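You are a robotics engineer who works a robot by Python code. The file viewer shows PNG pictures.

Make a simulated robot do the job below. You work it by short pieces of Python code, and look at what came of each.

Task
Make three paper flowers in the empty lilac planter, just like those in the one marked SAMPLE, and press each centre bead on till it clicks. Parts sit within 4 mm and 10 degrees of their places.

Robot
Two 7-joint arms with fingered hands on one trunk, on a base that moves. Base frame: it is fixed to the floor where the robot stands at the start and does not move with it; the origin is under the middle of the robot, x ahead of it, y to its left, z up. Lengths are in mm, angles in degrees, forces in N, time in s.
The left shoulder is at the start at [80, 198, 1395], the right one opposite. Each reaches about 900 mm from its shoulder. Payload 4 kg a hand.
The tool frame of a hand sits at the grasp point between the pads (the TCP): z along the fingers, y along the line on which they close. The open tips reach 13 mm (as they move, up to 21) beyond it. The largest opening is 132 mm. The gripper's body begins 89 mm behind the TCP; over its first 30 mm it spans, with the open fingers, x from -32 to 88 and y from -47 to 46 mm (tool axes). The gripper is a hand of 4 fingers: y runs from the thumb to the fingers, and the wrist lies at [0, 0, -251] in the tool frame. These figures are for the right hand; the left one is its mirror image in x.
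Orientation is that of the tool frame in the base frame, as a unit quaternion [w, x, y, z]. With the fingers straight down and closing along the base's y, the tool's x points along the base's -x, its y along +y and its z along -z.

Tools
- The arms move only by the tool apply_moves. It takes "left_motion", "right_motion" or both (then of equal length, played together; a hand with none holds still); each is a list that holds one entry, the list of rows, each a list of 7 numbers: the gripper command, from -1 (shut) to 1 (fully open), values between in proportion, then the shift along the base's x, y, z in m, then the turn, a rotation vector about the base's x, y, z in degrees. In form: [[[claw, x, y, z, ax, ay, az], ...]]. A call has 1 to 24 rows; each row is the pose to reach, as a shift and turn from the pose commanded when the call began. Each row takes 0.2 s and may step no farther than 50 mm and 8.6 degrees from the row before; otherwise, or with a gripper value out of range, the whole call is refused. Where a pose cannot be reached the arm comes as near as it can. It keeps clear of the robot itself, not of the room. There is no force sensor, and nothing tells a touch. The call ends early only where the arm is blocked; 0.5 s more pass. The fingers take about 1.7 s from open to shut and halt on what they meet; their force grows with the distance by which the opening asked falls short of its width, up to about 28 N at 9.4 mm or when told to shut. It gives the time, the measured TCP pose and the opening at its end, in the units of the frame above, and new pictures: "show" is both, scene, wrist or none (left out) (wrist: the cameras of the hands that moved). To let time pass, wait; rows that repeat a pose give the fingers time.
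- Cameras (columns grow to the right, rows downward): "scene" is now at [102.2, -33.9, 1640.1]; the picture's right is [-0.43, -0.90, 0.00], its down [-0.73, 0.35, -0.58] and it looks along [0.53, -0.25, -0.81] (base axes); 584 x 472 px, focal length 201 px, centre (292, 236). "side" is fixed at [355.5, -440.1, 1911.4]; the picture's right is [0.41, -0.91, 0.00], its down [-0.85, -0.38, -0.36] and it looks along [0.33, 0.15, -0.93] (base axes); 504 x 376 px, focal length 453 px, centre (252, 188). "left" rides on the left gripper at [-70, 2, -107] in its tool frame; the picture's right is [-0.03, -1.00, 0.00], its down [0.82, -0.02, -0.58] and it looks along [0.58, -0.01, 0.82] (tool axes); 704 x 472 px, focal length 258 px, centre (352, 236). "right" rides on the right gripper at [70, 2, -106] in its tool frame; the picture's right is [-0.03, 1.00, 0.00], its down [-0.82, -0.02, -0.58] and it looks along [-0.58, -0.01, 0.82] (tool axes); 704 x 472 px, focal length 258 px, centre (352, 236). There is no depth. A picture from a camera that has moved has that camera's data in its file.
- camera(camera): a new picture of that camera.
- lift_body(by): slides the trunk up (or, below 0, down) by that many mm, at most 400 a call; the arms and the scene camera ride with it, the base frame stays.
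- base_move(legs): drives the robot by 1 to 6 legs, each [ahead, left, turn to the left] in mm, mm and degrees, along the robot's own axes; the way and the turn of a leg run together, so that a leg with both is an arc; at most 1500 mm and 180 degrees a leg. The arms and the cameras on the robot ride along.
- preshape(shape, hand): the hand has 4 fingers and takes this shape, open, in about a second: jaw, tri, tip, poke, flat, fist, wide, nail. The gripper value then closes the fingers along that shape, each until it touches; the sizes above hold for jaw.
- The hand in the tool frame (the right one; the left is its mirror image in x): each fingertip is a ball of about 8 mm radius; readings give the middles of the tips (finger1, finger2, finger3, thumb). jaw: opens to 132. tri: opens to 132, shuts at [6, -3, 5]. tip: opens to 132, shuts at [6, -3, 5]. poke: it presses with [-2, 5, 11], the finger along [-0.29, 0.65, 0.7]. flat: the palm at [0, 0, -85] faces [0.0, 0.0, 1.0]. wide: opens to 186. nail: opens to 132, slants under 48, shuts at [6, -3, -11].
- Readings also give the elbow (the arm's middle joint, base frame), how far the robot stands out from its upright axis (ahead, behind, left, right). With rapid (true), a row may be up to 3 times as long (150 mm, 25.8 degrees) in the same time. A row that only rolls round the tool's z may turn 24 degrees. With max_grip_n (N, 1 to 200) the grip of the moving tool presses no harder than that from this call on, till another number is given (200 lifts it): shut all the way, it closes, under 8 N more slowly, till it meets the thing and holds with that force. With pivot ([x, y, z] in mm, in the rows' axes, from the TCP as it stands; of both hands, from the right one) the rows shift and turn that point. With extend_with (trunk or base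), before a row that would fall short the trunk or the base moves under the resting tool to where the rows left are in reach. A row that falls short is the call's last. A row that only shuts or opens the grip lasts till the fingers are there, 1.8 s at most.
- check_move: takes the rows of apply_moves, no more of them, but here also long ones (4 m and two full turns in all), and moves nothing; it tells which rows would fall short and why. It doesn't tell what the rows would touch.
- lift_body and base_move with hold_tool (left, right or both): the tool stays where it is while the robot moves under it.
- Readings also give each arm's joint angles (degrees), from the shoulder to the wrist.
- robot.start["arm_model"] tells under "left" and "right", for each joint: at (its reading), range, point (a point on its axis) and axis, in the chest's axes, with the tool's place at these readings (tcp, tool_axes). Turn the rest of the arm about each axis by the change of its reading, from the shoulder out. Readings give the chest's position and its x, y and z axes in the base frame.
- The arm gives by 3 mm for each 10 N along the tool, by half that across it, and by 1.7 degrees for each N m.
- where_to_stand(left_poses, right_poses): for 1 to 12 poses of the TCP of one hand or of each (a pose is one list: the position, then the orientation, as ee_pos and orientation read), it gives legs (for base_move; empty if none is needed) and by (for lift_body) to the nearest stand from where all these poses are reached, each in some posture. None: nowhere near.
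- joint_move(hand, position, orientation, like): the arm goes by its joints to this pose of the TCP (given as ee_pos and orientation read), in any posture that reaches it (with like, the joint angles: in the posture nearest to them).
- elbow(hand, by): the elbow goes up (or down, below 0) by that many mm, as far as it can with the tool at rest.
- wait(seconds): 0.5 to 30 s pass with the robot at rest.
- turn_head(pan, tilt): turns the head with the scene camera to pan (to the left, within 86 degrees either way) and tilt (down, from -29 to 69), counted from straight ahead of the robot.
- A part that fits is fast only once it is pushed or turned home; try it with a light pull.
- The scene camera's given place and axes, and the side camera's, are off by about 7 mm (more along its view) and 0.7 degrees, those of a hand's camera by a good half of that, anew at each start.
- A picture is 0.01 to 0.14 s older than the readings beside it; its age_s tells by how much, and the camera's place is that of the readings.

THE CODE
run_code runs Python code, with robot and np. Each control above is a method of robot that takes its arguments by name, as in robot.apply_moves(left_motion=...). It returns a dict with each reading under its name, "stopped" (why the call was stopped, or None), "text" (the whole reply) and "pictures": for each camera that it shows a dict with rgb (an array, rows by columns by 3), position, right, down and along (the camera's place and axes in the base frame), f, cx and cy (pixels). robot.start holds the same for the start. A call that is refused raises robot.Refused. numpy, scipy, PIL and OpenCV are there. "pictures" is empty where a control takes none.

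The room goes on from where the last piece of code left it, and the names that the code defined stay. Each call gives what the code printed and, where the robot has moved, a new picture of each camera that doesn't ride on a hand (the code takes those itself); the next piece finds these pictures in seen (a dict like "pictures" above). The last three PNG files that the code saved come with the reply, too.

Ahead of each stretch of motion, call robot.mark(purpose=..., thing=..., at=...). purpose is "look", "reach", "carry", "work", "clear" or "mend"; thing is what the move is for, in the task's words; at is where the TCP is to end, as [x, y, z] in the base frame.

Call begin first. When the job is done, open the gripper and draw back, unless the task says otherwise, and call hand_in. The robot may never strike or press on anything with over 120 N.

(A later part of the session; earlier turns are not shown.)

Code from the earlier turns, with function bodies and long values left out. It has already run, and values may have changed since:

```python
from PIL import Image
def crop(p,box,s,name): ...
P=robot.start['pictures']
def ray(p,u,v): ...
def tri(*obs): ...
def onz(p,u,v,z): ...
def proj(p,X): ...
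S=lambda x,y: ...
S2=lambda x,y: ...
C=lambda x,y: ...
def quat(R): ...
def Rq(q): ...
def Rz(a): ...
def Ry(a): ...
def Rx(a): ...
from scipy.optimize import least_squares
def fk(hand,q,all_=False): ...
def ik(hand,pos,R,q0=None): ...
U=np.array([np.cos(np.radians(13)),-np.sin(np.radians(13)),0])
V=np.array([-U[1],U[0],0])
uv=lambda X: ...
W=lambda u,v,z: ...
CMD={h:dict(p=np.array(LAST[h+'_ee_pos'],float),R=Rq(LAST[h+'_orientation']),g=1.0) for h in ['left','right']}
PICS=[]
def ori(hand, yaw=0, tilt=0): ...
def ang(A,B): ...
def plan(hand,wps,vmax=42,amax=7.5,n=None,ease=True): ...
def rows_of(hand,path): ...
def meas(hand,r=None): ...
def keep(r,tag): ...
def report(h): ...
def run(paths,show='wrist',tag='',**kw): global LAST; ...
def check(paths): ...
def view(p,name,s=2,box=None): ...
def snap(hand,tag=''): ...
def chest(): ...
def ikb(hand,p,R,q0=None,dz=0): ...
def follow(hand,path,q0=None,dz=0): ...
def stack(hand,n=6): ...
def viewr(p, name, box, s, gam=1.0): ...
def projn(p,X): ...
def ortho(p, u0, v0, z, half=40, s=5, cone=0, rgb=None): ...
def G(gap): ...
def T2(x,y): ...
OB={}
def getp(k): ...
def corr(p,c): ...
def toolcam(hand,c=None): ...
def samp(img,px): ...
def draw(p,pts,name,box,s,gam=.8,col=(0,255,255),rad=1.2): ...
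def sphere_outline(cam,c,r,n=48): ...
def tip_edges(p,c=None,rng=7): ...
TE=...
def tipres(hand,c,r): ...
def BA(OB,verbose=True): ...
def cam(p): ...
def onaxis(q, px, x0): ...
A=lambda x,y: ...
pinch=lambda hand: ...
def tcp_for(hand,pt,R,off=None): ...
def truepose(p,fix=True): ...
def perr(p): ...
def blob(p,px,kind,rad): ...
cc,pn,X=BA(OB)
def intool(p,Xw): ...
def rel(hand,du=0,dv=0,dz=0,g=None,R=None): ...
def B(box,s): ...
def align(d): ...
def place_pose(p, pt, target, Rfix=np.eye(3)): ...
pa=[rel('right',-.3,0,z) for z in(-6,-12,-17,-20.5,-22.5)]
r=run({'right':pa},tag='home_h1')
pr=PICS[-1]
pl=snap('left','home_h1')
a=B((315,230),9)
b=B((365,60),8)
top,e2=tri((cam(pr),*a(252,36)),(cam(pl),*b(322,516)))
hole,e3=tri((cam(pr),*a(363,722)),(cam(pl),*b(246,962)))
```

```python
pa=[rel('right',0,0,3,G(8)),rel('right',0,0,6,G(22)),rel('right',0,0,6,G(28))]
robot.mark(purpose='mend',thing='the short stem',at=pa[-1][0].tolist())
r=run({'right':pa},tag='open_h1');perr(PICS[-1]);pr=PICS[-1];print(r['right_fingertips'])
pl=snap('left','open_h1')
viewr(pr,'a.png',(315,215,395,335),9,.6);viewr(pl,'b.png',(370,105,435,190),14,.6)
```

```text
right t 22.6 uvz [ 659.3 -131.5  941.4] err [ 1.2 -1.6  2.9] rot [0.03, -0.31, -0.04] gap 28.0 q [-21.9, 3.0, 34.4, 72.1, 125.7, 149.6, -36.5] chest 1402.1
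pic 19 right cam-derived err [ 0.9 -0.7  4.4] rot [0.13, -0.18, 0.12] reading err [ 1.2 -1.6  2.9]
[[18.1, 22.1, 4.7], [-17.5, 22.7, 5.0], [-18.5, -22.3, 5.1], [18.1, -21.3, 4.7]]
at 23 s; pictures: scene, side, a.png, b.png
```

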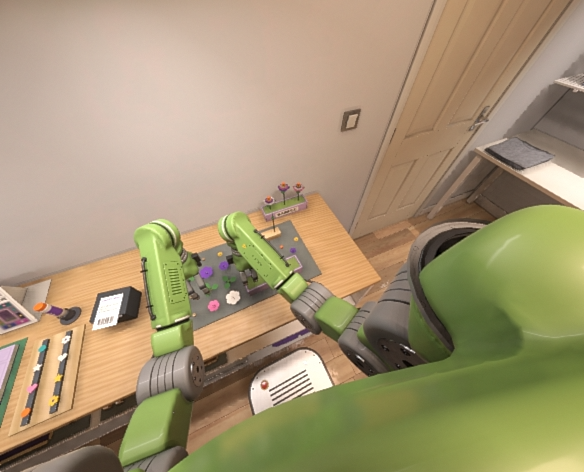

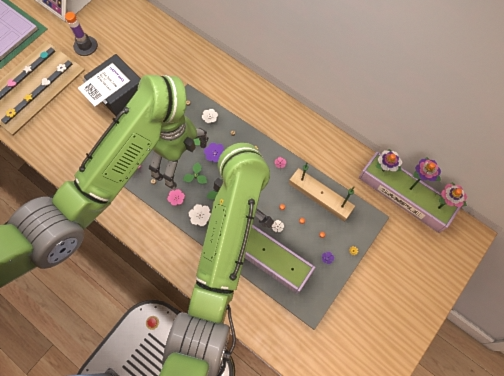

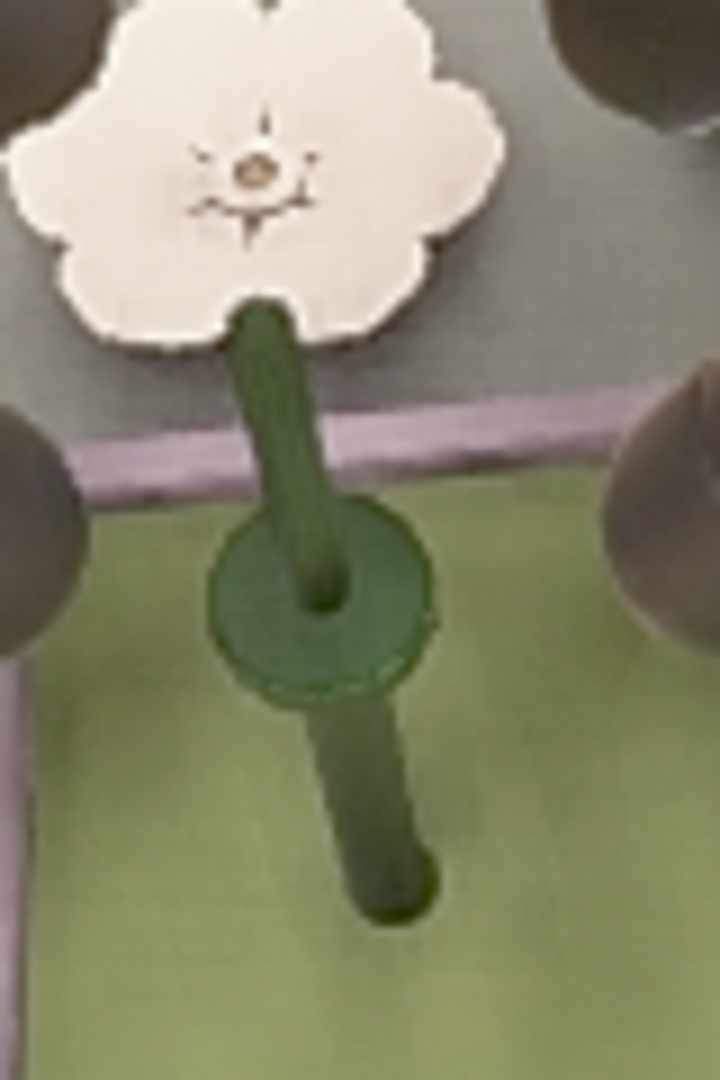

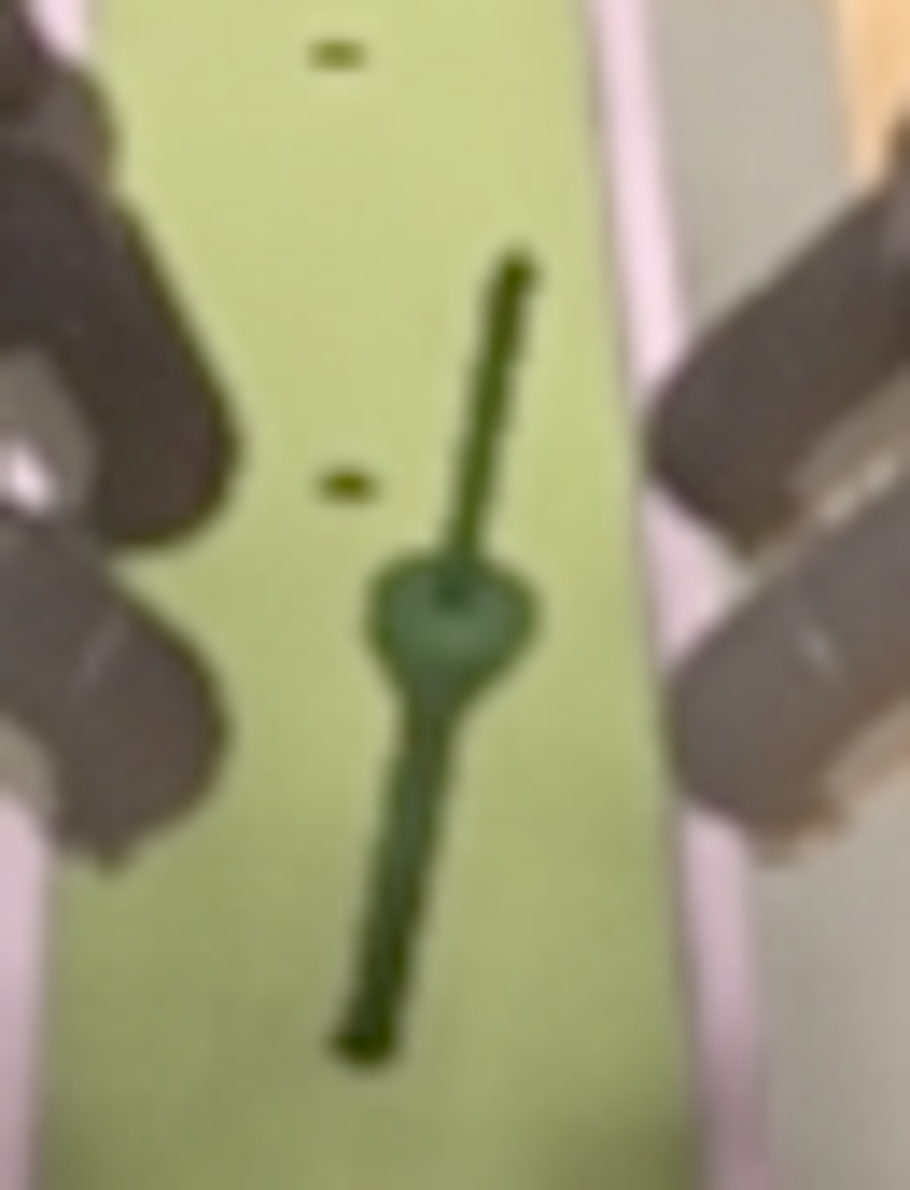

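```python
a=B((315,215),9);b=B((370,105),14)
top,e2=tri((cam(pr),*a(262,320)),(cam(pl),*b(516,262)))
col,e1=tri((cam(pr),*a(321,596)),(cam(pl),*b(452,604)))
hole,e3=tri((cam(pr),*a(395,882)),(cam(pl),*b(364,1048)))
print('top',uv(top),e2,'collar',uv(col),e1,'hole',uv(hole),e3,uv(top-hole),uv(col-hole))
# the sample's short stem, seen from the side
q=cam(3);a3=B((190,240),10)
for nm,xy in {'cone end':(435,640),'collar R':(497,560),'bead top':(372,140)}.items(): print(nm,onaxis(q,a3(*xy),X['S1']))
viewr(PICS[3],'a.png',(170,240,450,420),5,.7)
viewr(PICS[0],'b.png',(260,50,420,300),5,.8)
```

```text
top [ 655.6 -143.6  949.8] [0.2, 0.2] collar [ 655.6 -144.2  921.5] [0.3, 0.3] hole [ 656.3 -144.1  876.7] [0.4, 0.4] [-0.7  0.5 73. ] [-0.7 -0.1 44.8]
cone end (np.float64(905.7), -0.1)
collar R (np.float64(912.7), -6.4)
bead top (np.float64(956.4), -0.4)
at 23 s; pictures: a.png, b.png
```

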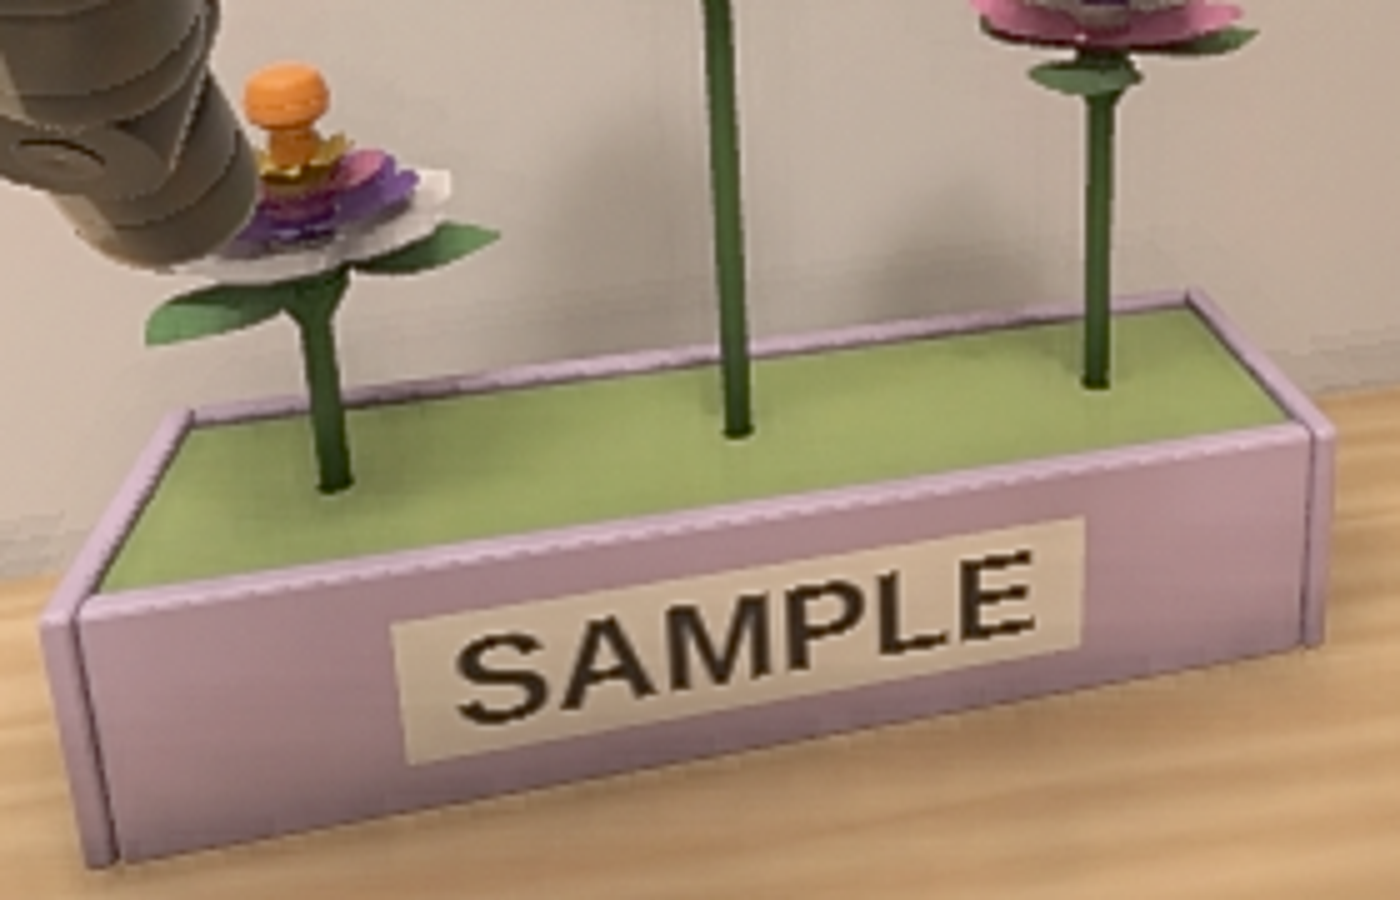

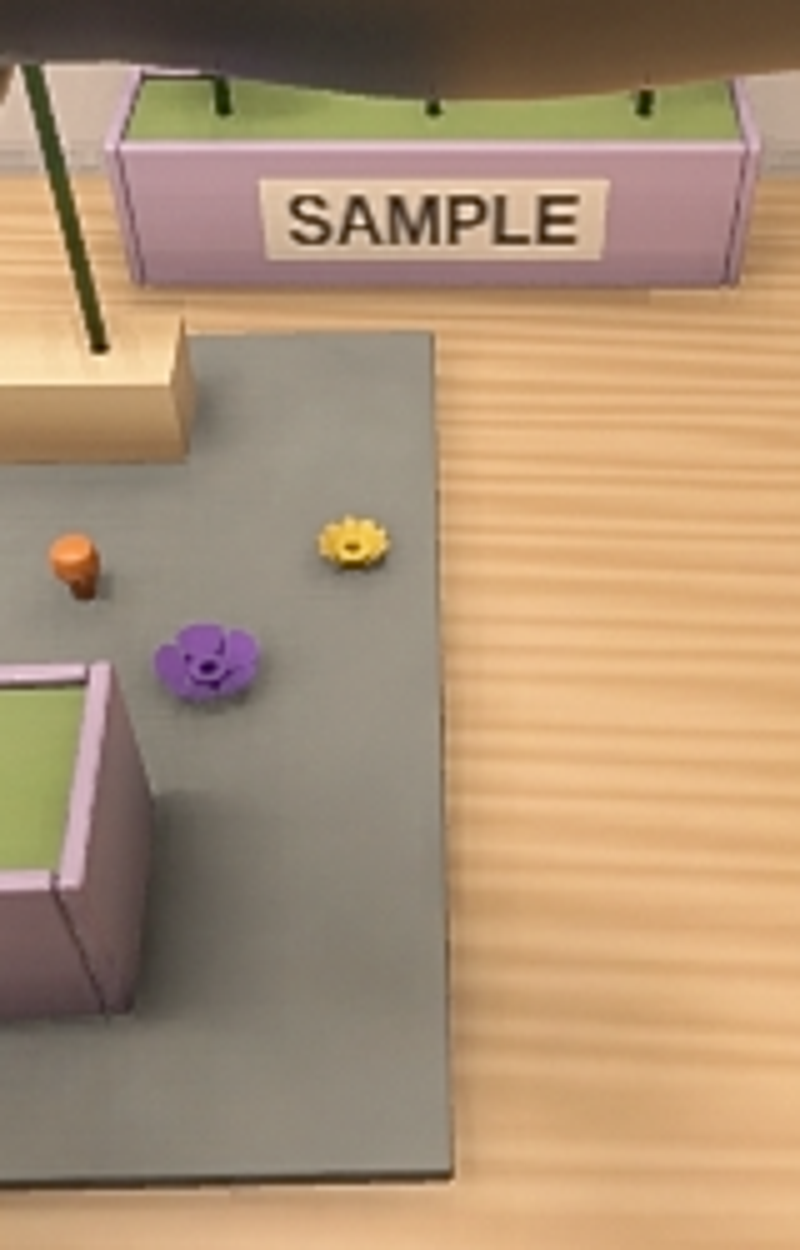

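```python
def polar_rim(p,c,z,col,rmax=40,nth=180):
    th=np.radians(np.arange(nth)*360/nth);rr=np.arange(3,rmax,.1)
    pts=c[None,None,:]+rr[None,:,None]*(np.cos(th)[:,None,None]*U+np.sin(th)[:,None,None]*V);pts[...,2]=z
    return th,rr,samp(p['rgb'].astype(float),projn(cam(p),pts))
rows=[]
for k,zz,pis in [('l1',838,[5,4,6]),('l2',839,[5,4,0]),('purpL',843,[5,4,6]),('purpM',845,[5,4,6])]:
    u0,v0,_=uv(X[k]);rows.append(np.hstack([ortho(cam(i),u0,v0,zz,40,4) for i in pis]+[ortho(corr(P['side'],cc['side']),u0,v0,zz,40,4)]))
im=np.vstack(rows);im[::40]=im[::40]//2;im[:,::40]=im[:,::40]//2
Image.fromarray(im).save('a.png')
viewr(PICS[6],'b.png',(255,60,385,210),9,.7)
```

```text
at 23 s; pictures: a.png, b.png
```

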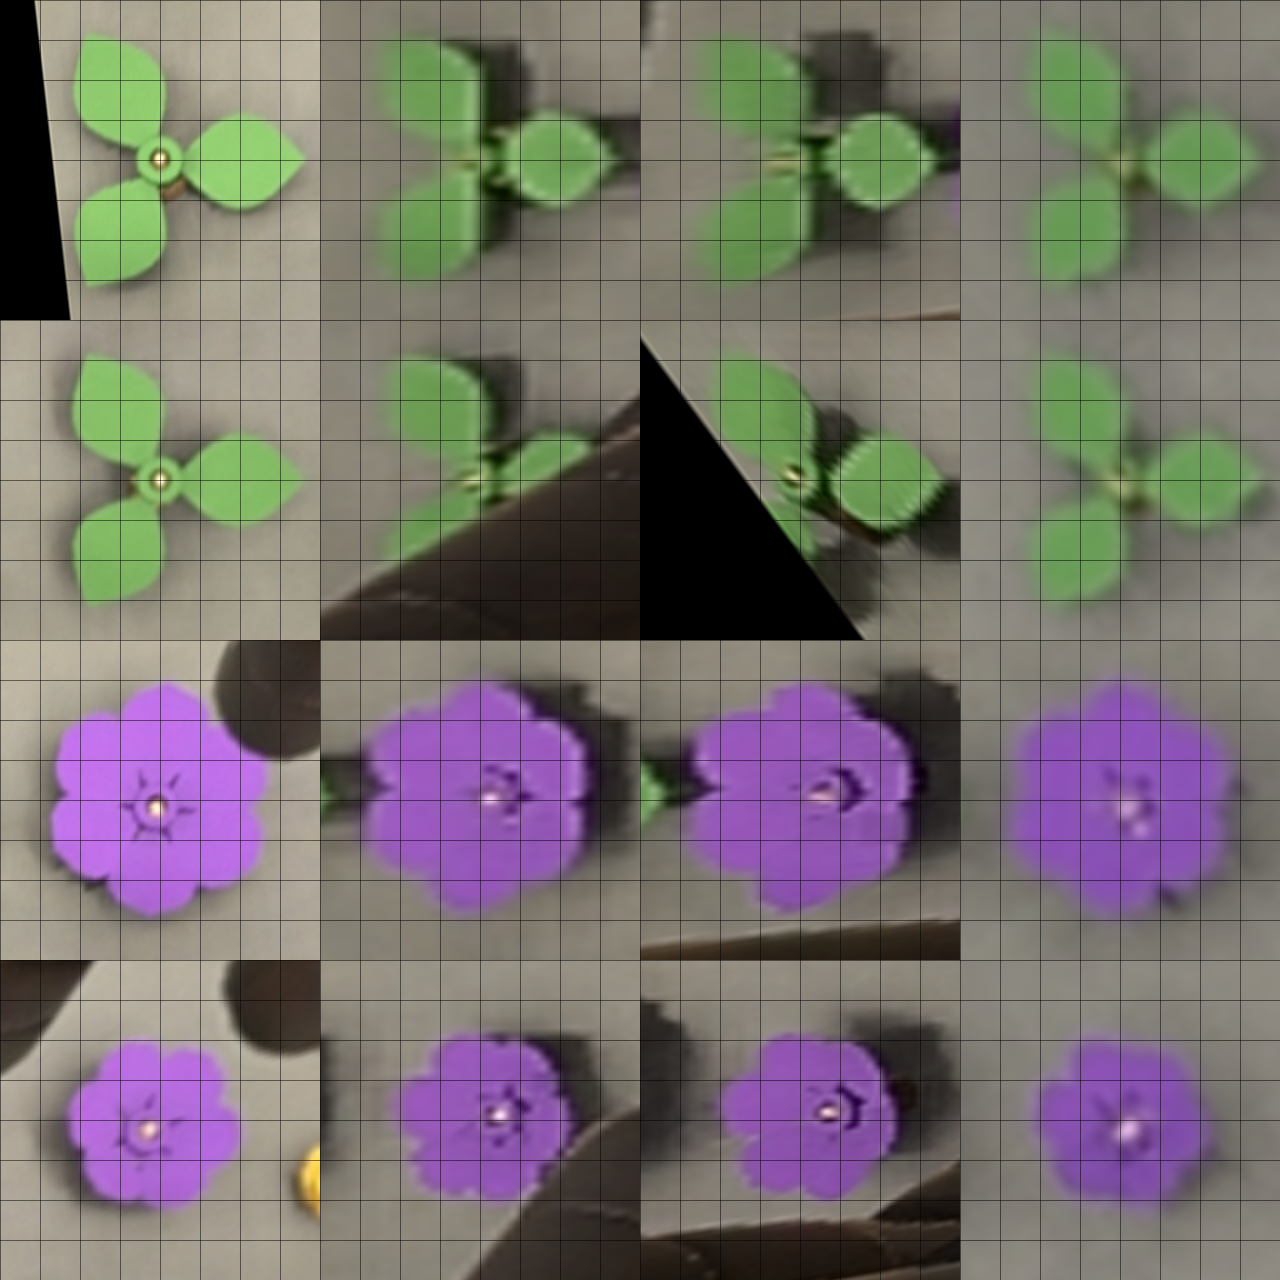

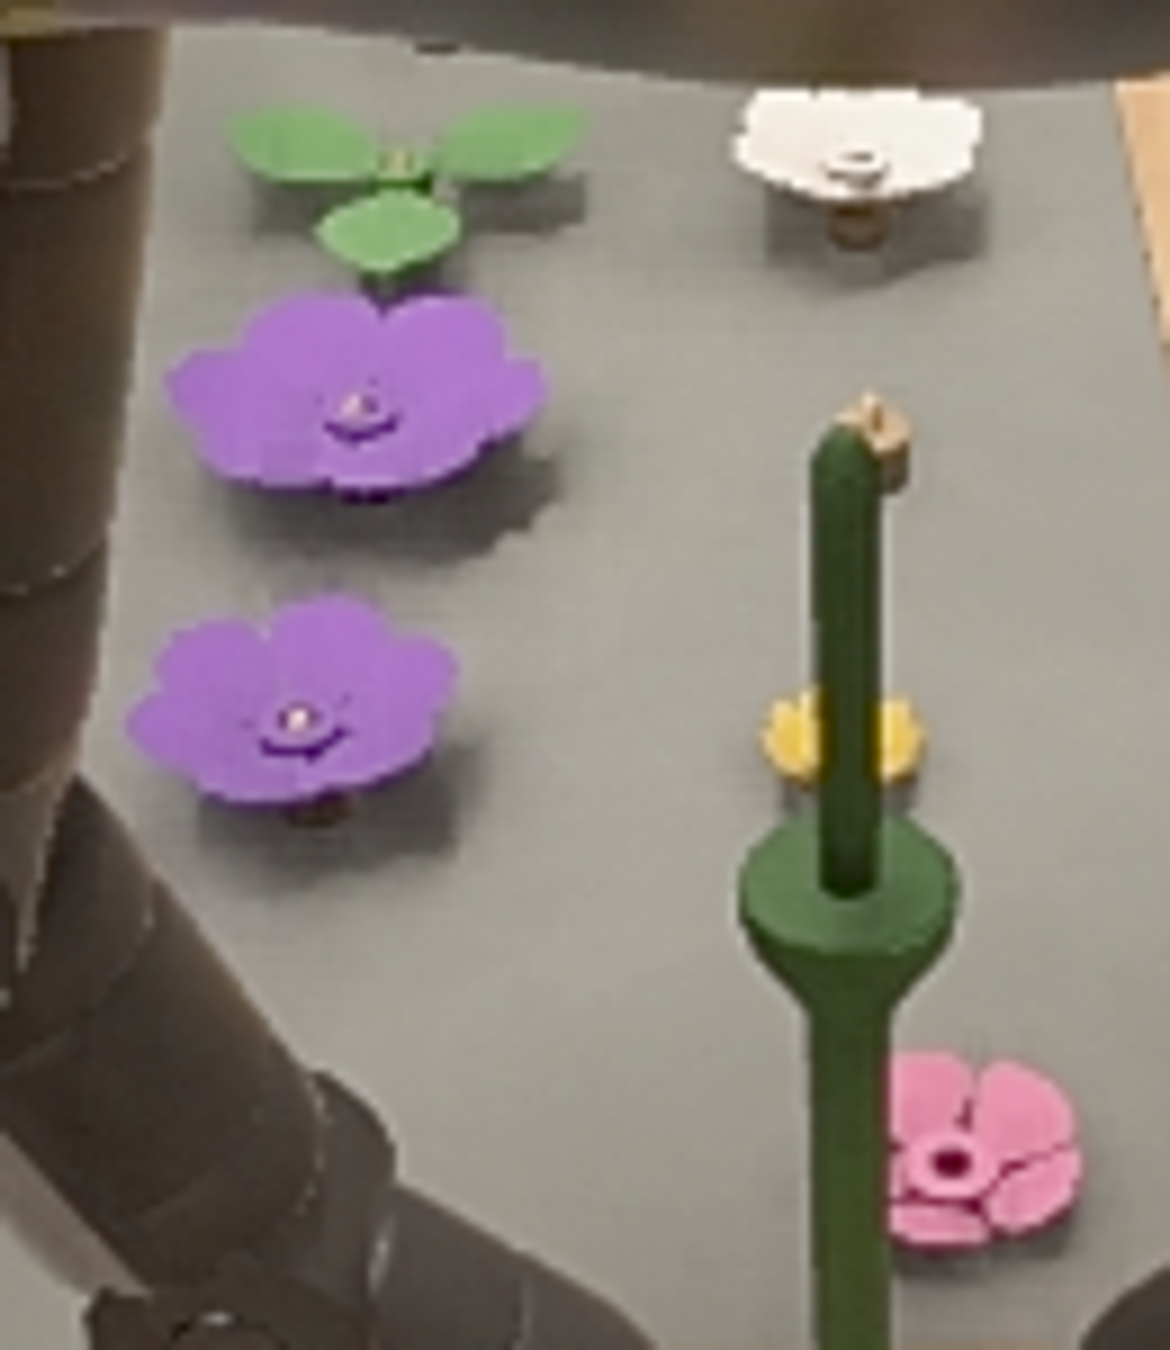

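```python
TIP1=top.copy();HOLE1=hole.copy()
Rl=ori('left',-90,6)
LEAFZ=838.3
gp=W(uv(X['l3'])[0],uv(X['l3'])[1]-12,LEAFZ)
pre=tcp_for('left',gp+W(0,0,16),Rl)-W(-1,1.3,-.5)
c=CMD['right']
pr_=plan('right',[(c['p']+W(2,-6,32),c['R'],G(44)),(W(672,-230,975),ori('right',92,6),G(60)),(W(690,-315,950),ori('right',97,14),G(70))],vmax=36)
pl_=plan('left',[(W(712,-35,925),ori('left',-88,4),G(50)),(pre,Rl,G(32))],n=len(pr_)+1)
print(follow('right',pr_),follow('left',pl_))
r=check({'right':pr_,'left':pl_})
if 'every row' in r['text']:
    robot.mark(purpose='reach',thing='the first leaves (left hand); right hand draws back',at=pre.tolist())
    r=run({'right':pr_,'left':pl_},tag='pre_l3')
    for p in PICS[-2:]: perr(p);view(p,'a.png' if p['hand']=='right' else 'b.png',2)
```

```text
(array([  8.5,  -3.4,  42.5,  70.3, 135.1, 147.2, -69.4]), np.float64(8.775966374928336e-05)) (array([-16.3,  10.4,  24.6,  60.4, 147.8, 114.6, -21.6]), np.float64(5.325432308105703e-05))
9 rows: every row is in reach
left fingertips at the last pose, as now bent (base frame): [[632.0, -203.0, 855.0], [624.0, -238.0, 859.0], [737.0, -264.0, 859.0], [745.0, -229.0, 855.0]]
right fingertips at the last pose, as now bent (base frame): [[579.0, -477.0, 943.0], [582.0, -442.0, 951.0], [626.0, -447.0, 951.0], [623.0, -482.0, 943.0]]
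right t 25.6 uvz [ 691. -315.  950.] err [ 1. -0.  0.] rot [0.16, 0.07, 0.05] gap 69.8 q [8.2, -3.6, 42.3, 71.0, 134.8, 147.8, -69.4] chest 1402.3
left t 25.6 uvz [719.9 -72.6 861.7] err [-0.1  1.1  0. ] rot [0.37, 0.01, 0.06] gap 33.1 q [-15.9, 10.3, 23.4, 62.3, 147.1, 115.8, -22.6] chest 1402.3
pic 21 right cam-derived err [ 0.3 -0.6 -0.2] rot [0.07, 0.03, 0.08] reading err [ 1. -0.  0.]
pic 22 left cam-derived err [-0.   2.7 -1.1] rot [0.21, 0.08, 0.05] reading err [-0.1  1.1  0. ]
at 26 s; pictures: scene, side, a.png, b.png
```

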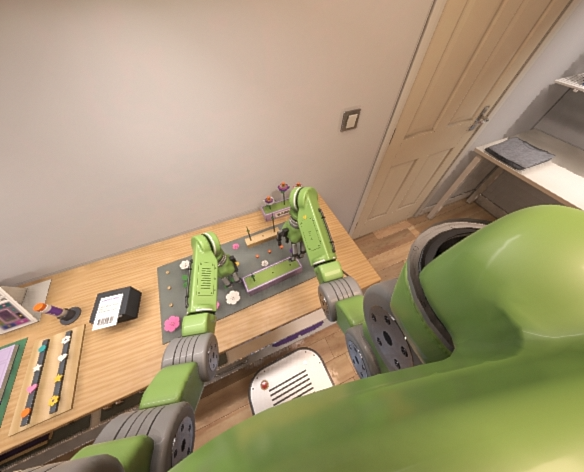

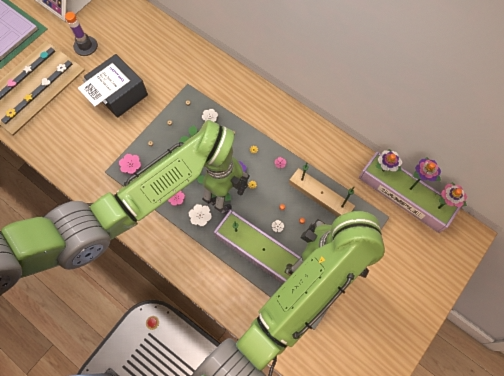

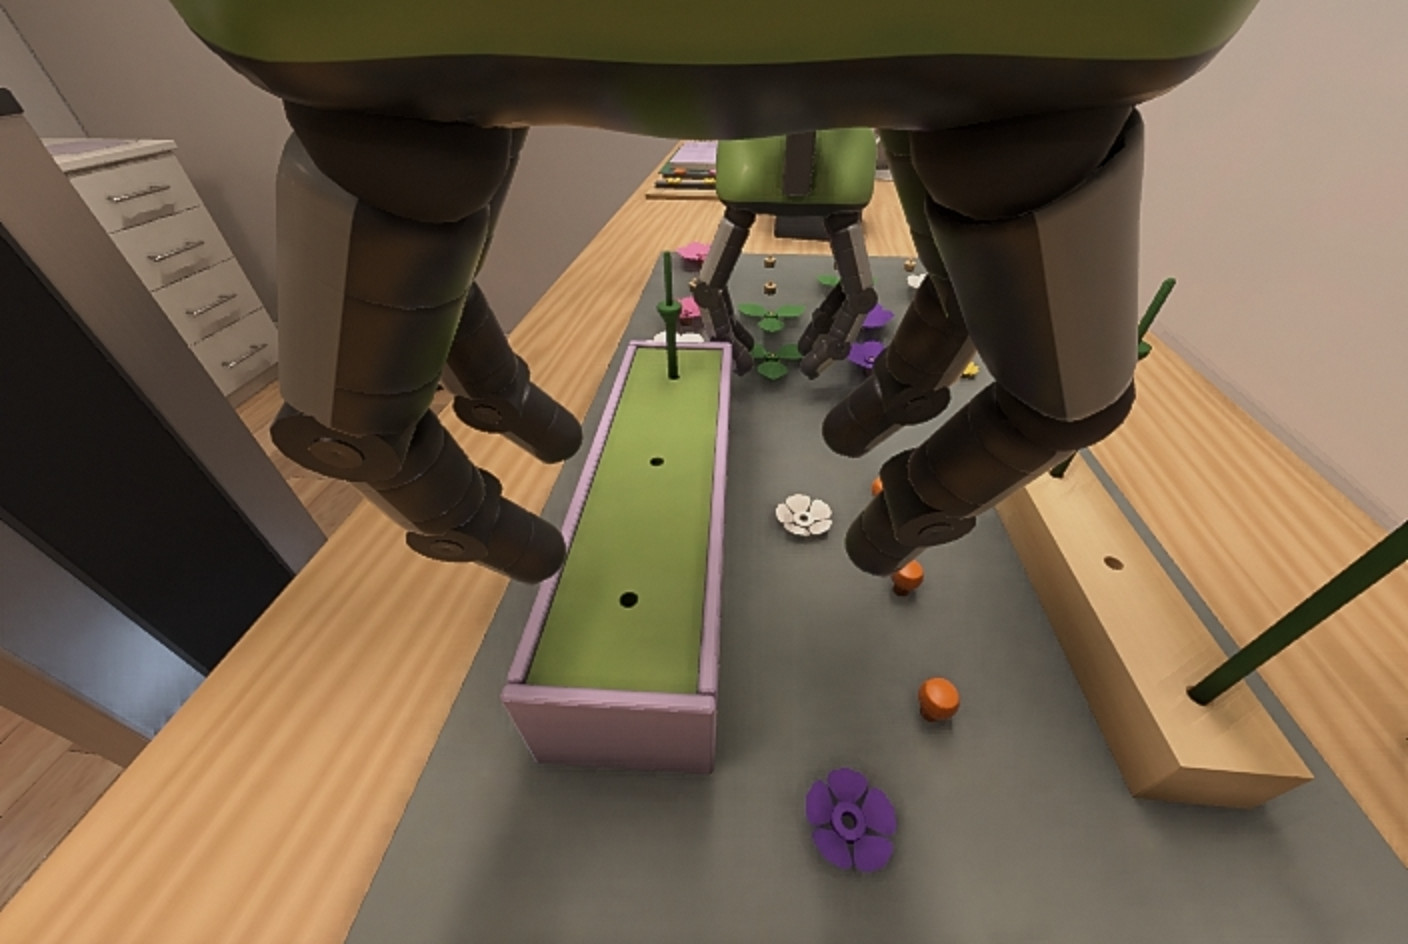

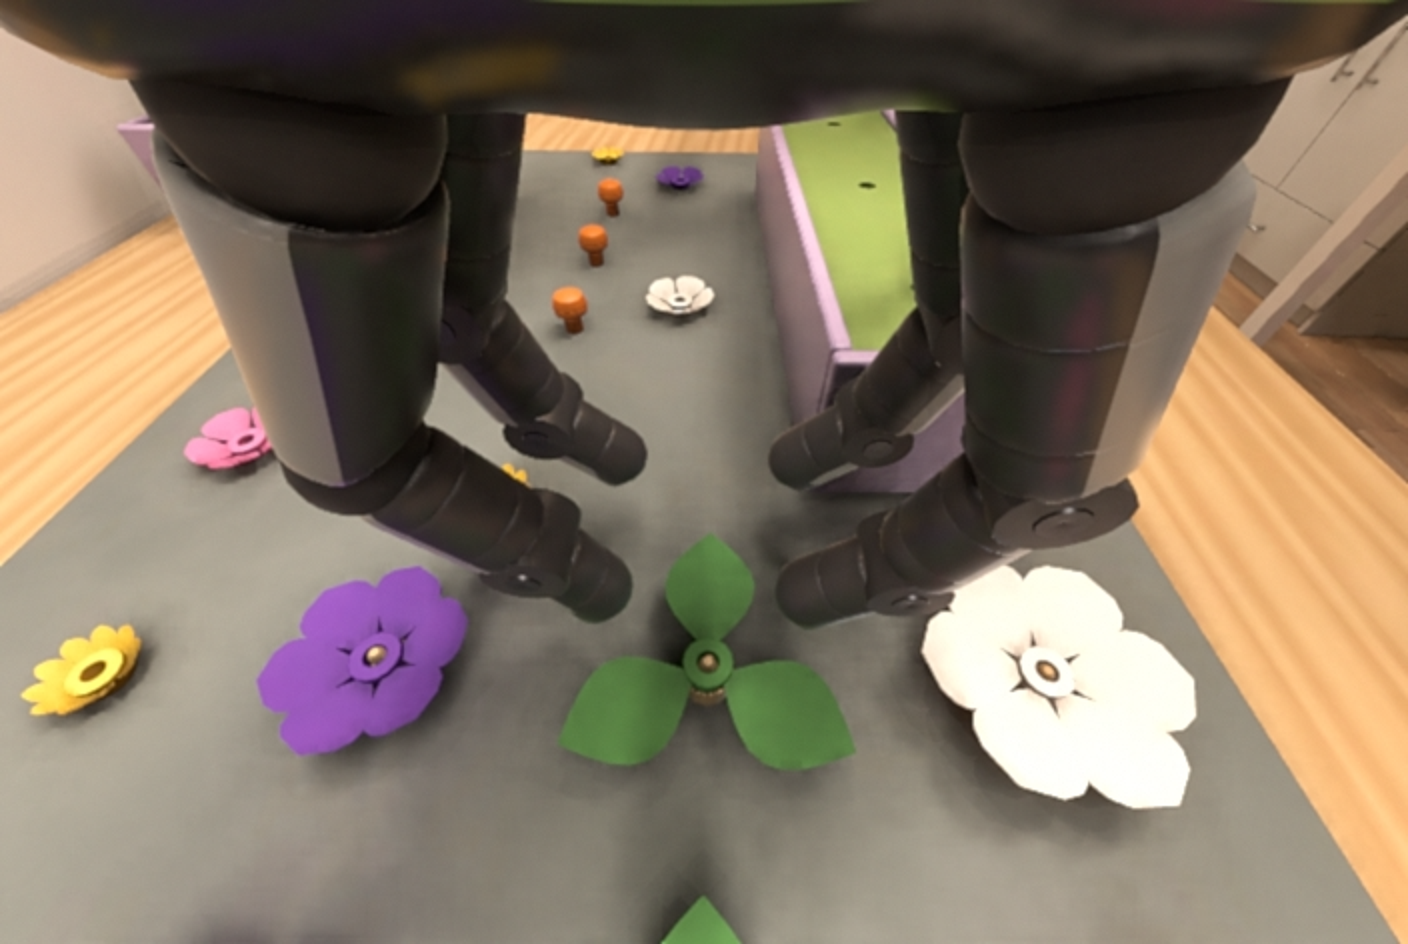

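```python
OB[21]={k:T2(*v) for k,v in {'h1':(674,377),'h2':(657,461),'h3':(629,599),'whiteS':(803,518),'purpS':(848,821),'b3':(939,696),'b2':(907,575),'st2b':(1114,563),'st3b':(1197,695),'l3':(771,355),'l2':(770,315),'st1t':(1171,282)}.items()}
OB[22]={k:T2(*v) for k,v in {'h2':(867,185),'h3':(834,124),'whiteS':(679,300),'purpS':(680,179),'b1':(570,301),'b2':(594,238),'b3':(610,191),'y3':(608,156),'pinkS':(246,440),'y1':(94,671),'purpM':(376,654),'l3':(708,661),'whiteL':(1046,670)}.items()}
for k in [21,22]:
    for f in ['h2','h3']: OB[k][f]=tuple(blob(PICS[k],OB[k][f],'dark',7 if k==21 else 5))
for k in (4,6): OB[k].pop('st2b',None) if False else None
def BA(OB,verbose=True):
    names=sorted({f for o in OB.values() for f in o if sum(f in o2 for o2 in OB.values())>=2})
    X0=np.array([X[f] if f in X else tri(*[(getp(k),*o[f]) for k,o in OB.items() if f in o])[0] for f in names])
    cams=['left','right','side','scene'];keys=list(OB)
    def unpack(x):
        cc={c:x[6*i:6*i+6] for i,c in enumerate(cams)};pn={k:x[24+6*i:30+6*i] for i,k in enumerate(keys)}
        return cc,pn,dict(zip(names,x[24+6*len(keys):-1].reshape(-1,3))),x[-1]
    def res(x,det=False):
        cc,pn,X,r=unpack(x);out=[];dd={}
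        for k,o in OB.items():
            p=getp(k);q=corr(p,cc[k if isinstance(k,str) else p['hand']]+pn[k])
            fs=[f for f in o if f in X]
            e=projn(q,np.array([X[f] for f in fs]))-np.array([o[f] for f in fs]);dd[k]=dict(zip(fs,e))
            out.append(e.ravel()/.3);out.append(pn[k]/np.r_[[.5]*3,[.08]*3])
        for c in cams: out.append(cc[c]/(np.r_[3,3,6,[.4]*3] if c in('left','right') else np.r_[7,7,12,[.7]*3]))
        for h in TE: out.append(tipres(h,cc[h],r)/1.5)
        return dd if det else np.concatenate(out)
    s=least_squares(res,np.r_[np.concatenate([cc[c] for c in cams]),np.concatenate([pn.get(k,np.zeros(6)) for k in keys]),X0.ravel(),8],loss='soft_l1',f_scale=2)
    c2,pn2,X2,r=unpack(s.x);dd=res(s.x,True)
    if verbose:
        for c in cams: print(c,np.round(c2[c],2).tolist())
        for k in keys:
            e=np.array(list(dd[k].values()));print(k,'rms',round(float(np.sqrt((e**2).mean())),2),np.round(pn2[k],2).tolist(),{f:np.round(v,1).tolist() for f,v in dd[k].items() if np.abs(v).max()>1.})
    return c2,pn2,X2
cc,pn,X=BA(OB)
for k in ['h1','h2','h3','l1','l2','l3','whiteL','purpM','purpL','pinkS','whiteS','purpS','y1','y2','y3','b1','b2','b3','matTR','matTL']: print(k,uv(X[k]),end='; ')
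p=PICS[22];print();perr(p);tp,R=truepose(p);print('pinch',uv(tp+R@pinch('left')))
u0,v0,_=uv(X['l3'])
im=ortho(cam(p),u0,v0,838.5,40,10);im[::100]=im[::100]//2;im[:,::100]=im[:,::100]//2;Image.fromarray(im).save('a.png')
viewr(p,'b.png',(325,305,385,365),14,.7)
```

```text
left [-0.08, 3.04, 6.34, -0.07, 0.5, 0.02]
right [0.59, -2.42, -7.85, 0.64, -0.28, -0.04]
side [-0.29, -3.19, -6.56, -0.07, 0.14, 0.01]
scene [0.26, 8.6, 1.38, -0.17, -0.45, -0.14]
0 rms 0.23 [-1.1, 0.66, 0.17, -0.07, -0.04, 0.04] {}
3 rms 0.12 [-0.2, -0.36, -0.46, 0.01, -0.04, -0.07] {}
4 rms 0.34 [0.06, 0.24, 0.21, 0.04, 0.01, -0.06] {}
5 rms 0.26 [-0.32, -0.23, -0.26, -0.06, -0.01, 0.01] {}
side rms 0.25 [-0.0, -0.02, -0.01, -0.0, 0.0, 0.0] {}
scene rms 0.2 [0.0, 0.04, 0.0, -0.0, -0.01, -0.0] {}
6 rms 0.29 [0.15, -0.51, 0.96, 0.03, 0.1, 0.07] {}
21 rms 0.34 [-0.37, 0.06, 0.07, -0.03, -0.13, -0.01] {}
22 rms 0.4 [0.2, 0.61, -0.9, 0.04, 0.02, 0.07] {'h3': [-0.5, -1.8]}
h1 [ 656.5 -145.9  876.4]; h2 [ 658.8 -225.8  876.4]; h3 [ 661.7 -306.4  877.7]; l1 [797.  113.5 836.7]; l2 [718.7  34.7 838.3]; l3 [718.7 -43.1 838.7]; whiteL [641.  -43.3 838.7]; purpM [797.1 -42.5 838.5]; purpL [797.3  35.  838.4]; pinkS [ 880.1 -117.8  831.7]; whiteS [ 736.3 -213.1  831.3]; purpS [ 744.5 -356.8  832.1]; y1 [869.5 -39.1 831. ]; y2 [786.6 -96.4 831.3]; y3 [ 797.5 -397.3  832.5]; b1 [ 781.3 -193.7  841.2]; b2 [ 782.  -254.3  840.3]; b3 [ 782.4 -314.3  840.8]; matTR [ 925.8 -423.4  827.2]; matTL [923.8 235.1 825.7]; 
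pic 22 left cam-derived err [ 0.2  3.  -0.1] rot [0.25, 0.02, 0.02] reading err [-0.1  1.1  0. ]
pinch [720.2 -53.3 854.8]
at 26 s; pictures: a.png, b.png
```

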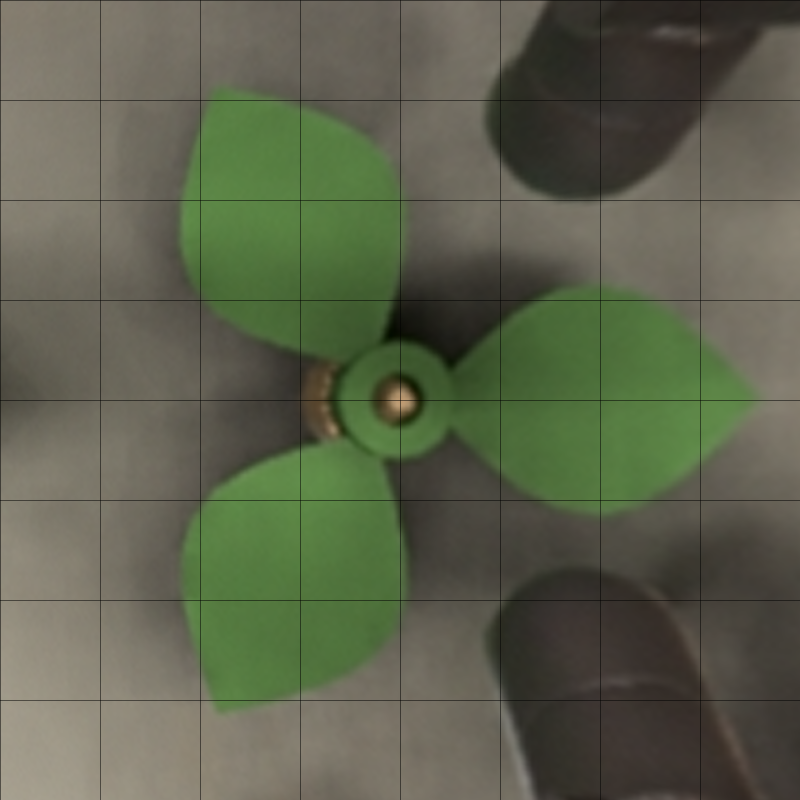

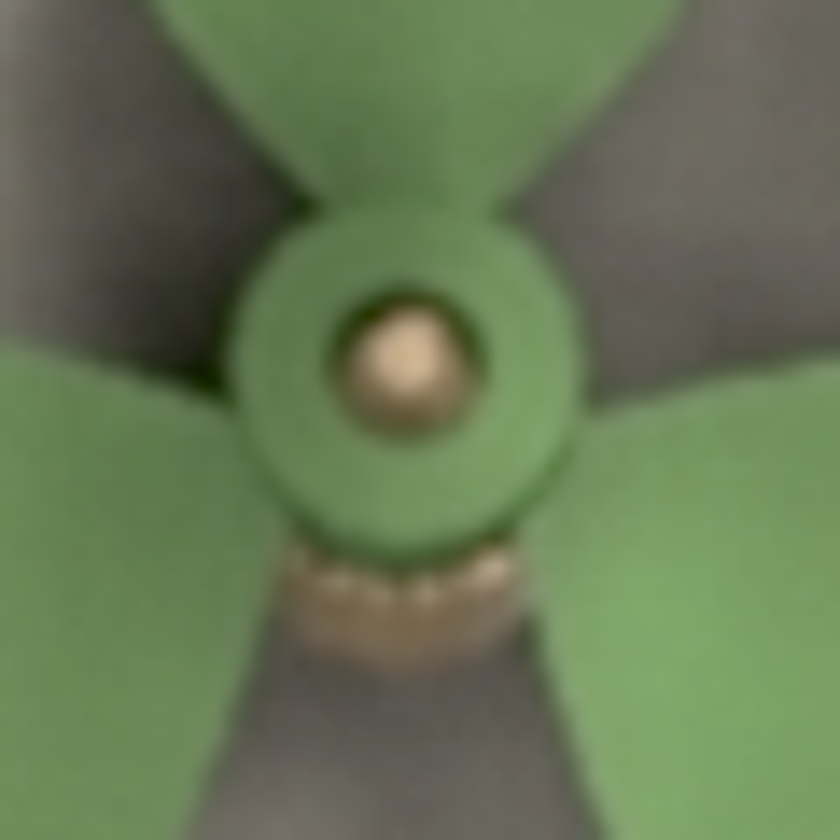

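```python
pa=[rel('left',-1.2,-1.4,-6),rel('left',-1.4,-1.6,-13),rel('left',-1.4,-1.6,-17.2,G(29))]
robot.mark(purpose='reach',thing='the first leaves',at=pa[-1][0].tolist())
r=run({'left':pa},tag='at_l3');p=PICS[-1];perr(p);tp,R=truepose(p);print('pinch',uv(tp+R@pinch('left')))
def grid_ortho(p,c,z,name,half=40,s=10):
    u0,v0,_=uv(c);im=ortho(cam(p),u0,v0,z,half,s);k=10*s;o=int((half%10)*s)
    im[o::k]=im[o::k]//2;im[:,o::k]=im[:,o::k]//2
    if name: Image.fromarray(im).save(name)
    return im
grid_ortho(p,X['l3'],838.5,'a.png')
```

```text
left t 26.7 uvz [719.6 -72.9 844.5] err [1.  2.4 0. ] rot [0.37, 0.01, 0.06] gap 28.5 q [-16.2, 11.3, 21.0, 60.9, 149.2, 111.7, -20.4] chest 1402.3
pic 23 left cam-derived err [1.1 2.5 0. ] rot [0.26, 0.07, 0.01] reading err [1.  2.4 0. ]
pinch [719.8 -55.3 837.7]
at 27 s; pictures: scene, side, a.png
```

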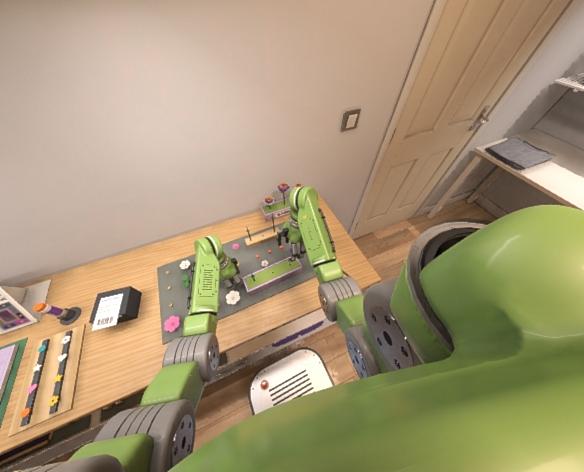

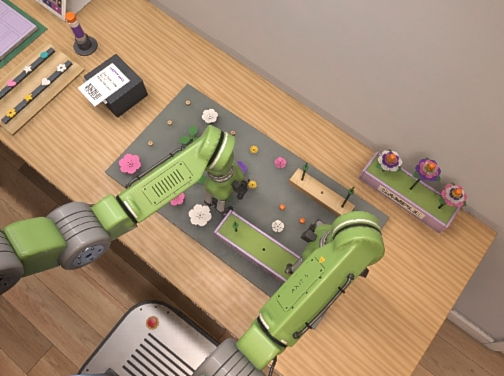

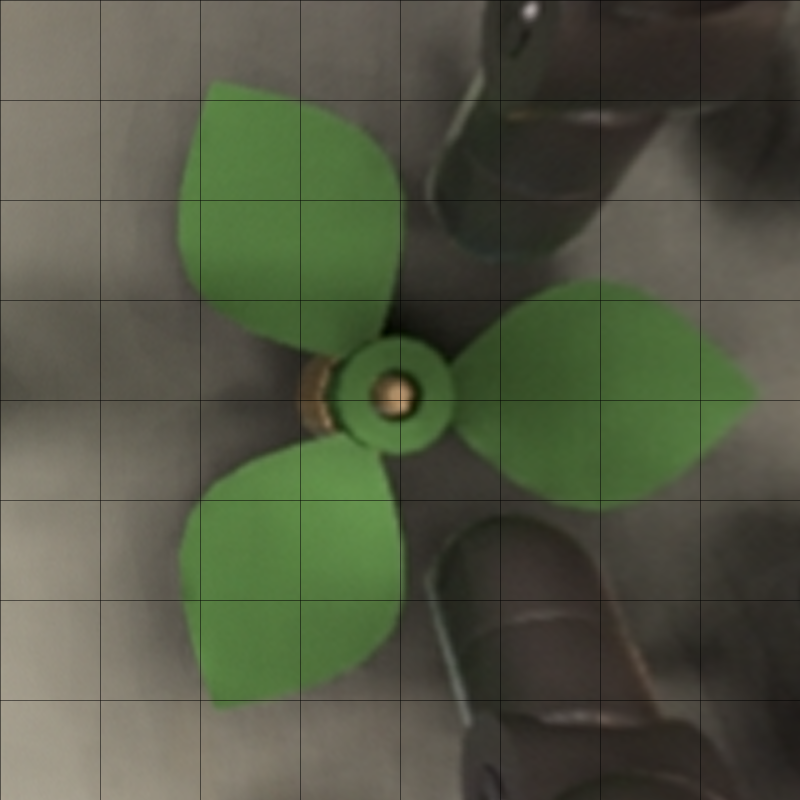

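```python
robot.mark(purpose='reach',thing='the first leaves',at=CMD['left']['p'].tolist())
r=run({'left':[rel('left',-.7,0,0,G(24)),rel('left',-.7,0,0,-1)]},tag='grip_l3',max_grip_n=4);p=PICS[-1];perr(p);print(r['left_fingertips'])
grid_ortho(p,X['l3'],838.5,'a.png');view(p,'b.png',3,(200,60,500,300))
```

```text
left t 27.8 uvz [717.6 -73.6 845.1] err [-0.3  1.7  0.6] rot [0.46, 0.09, 0.15] gap 9.3 q [-16.2, 11.2, 21.2, 61.0, 149.0, 112.0, -20.5] chest 1401.5
pic 24 left cam-derived err [-0.6  2.7  0. ] rot [0.28, 0.11, 0.1] reading err [-0.3  1.7  0.6]
[[-18.5, 17.5, 6.6], [18.2, 10.5, 6.5], [17.4, -10.9, 5.9], [-18.7, -14.9, 6.2]]
at 28 s; pictures: scene, side, a.png, b.png
```

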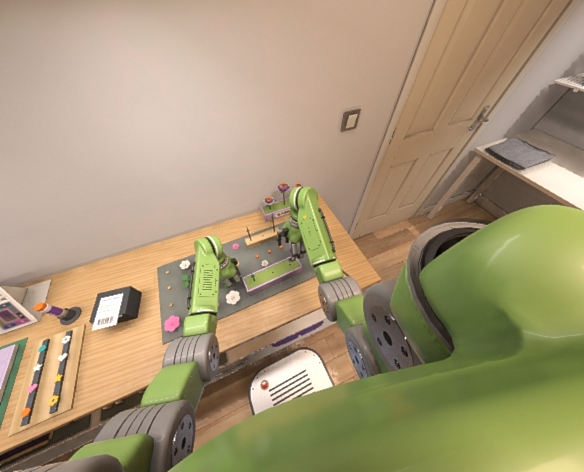

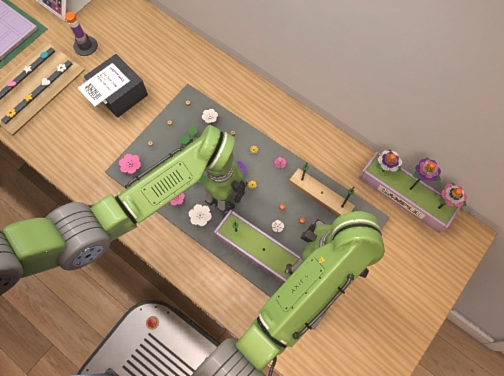

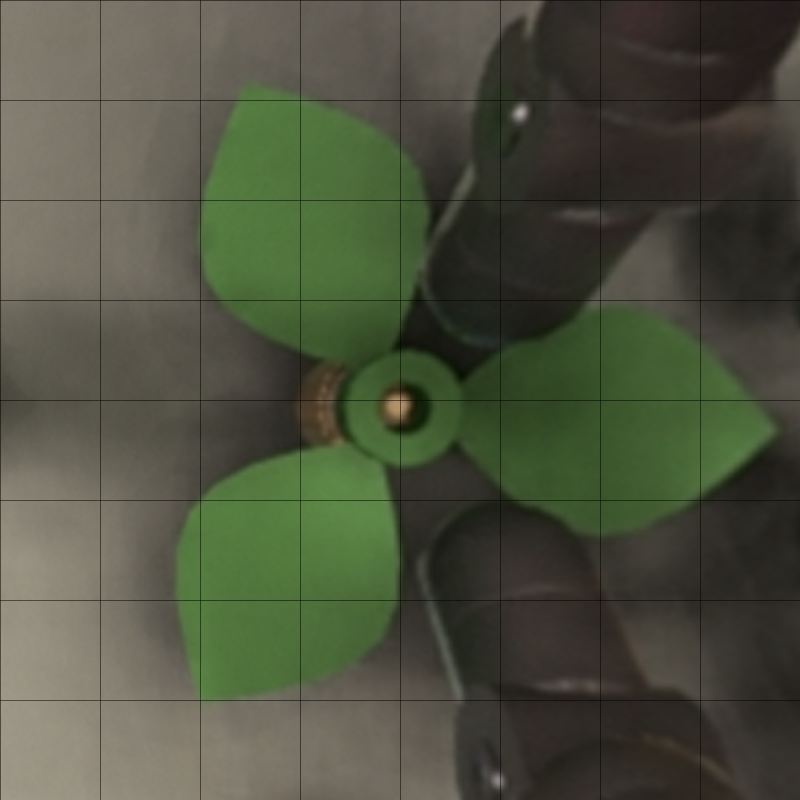

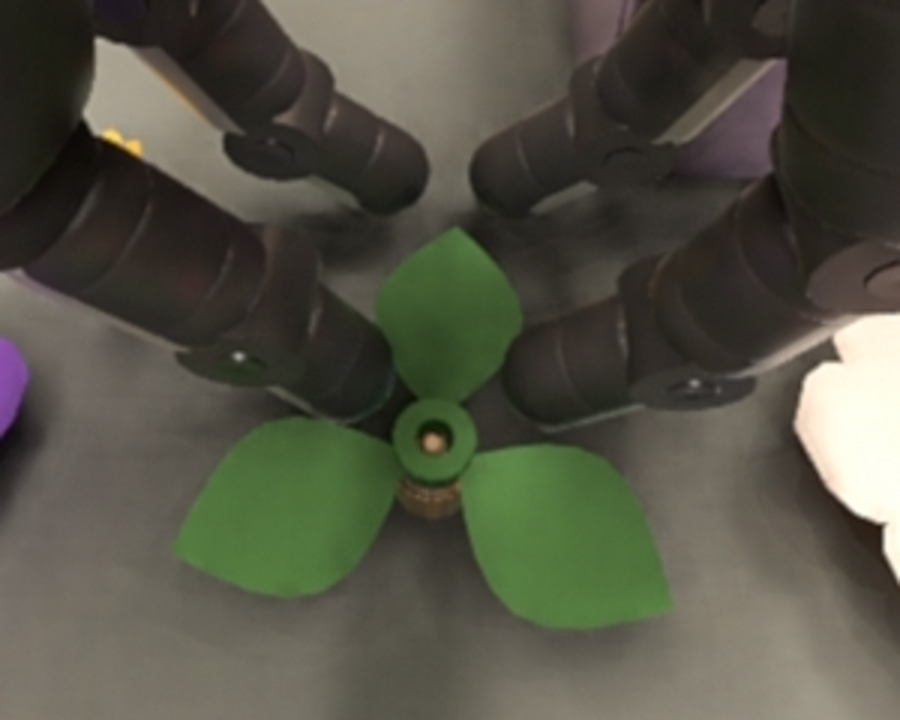

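```python
pa=[rel('left',0,0,z) for z in(4,11,20,30)]
robot.mark(purpose='carry',thing='the first leaves',at=pa[-1][0].tolist())
r=run({'left':pa},tag='up_l3');p=PICS[-1];perr(p);print(r['left_fingertips'])
viewr(p,'a.png',(230,230,480,420),5,.7);p2=snap('right','up_l3');viewr(p2,'b.png',(335,110,455,210),9,.7)
```

```text
left t 29.1 uvz [718.1 -74.5 875.1] err [0.1 0.8 0.6] rot [0.37, 0.01, 0.06] gap 0.0 q [-16.3, 9.2, 25.3, 63.6, 145.4, 118.8, -23.7] chest 1401.7
pic 25 left cam-derived err [-0.2  1.3 -1.2] rot [0.26, 0.09, -0.06] reading err [0.1 0.8 0.6]
[[-18.1, 7.9, 6.4], [17.2, 6.8, 6.5], [17.5, -6.4, 6.3], [-19.2, -8.1, 5.6]]
at 29 s; pictures: scene, side, a.png, b.png
```

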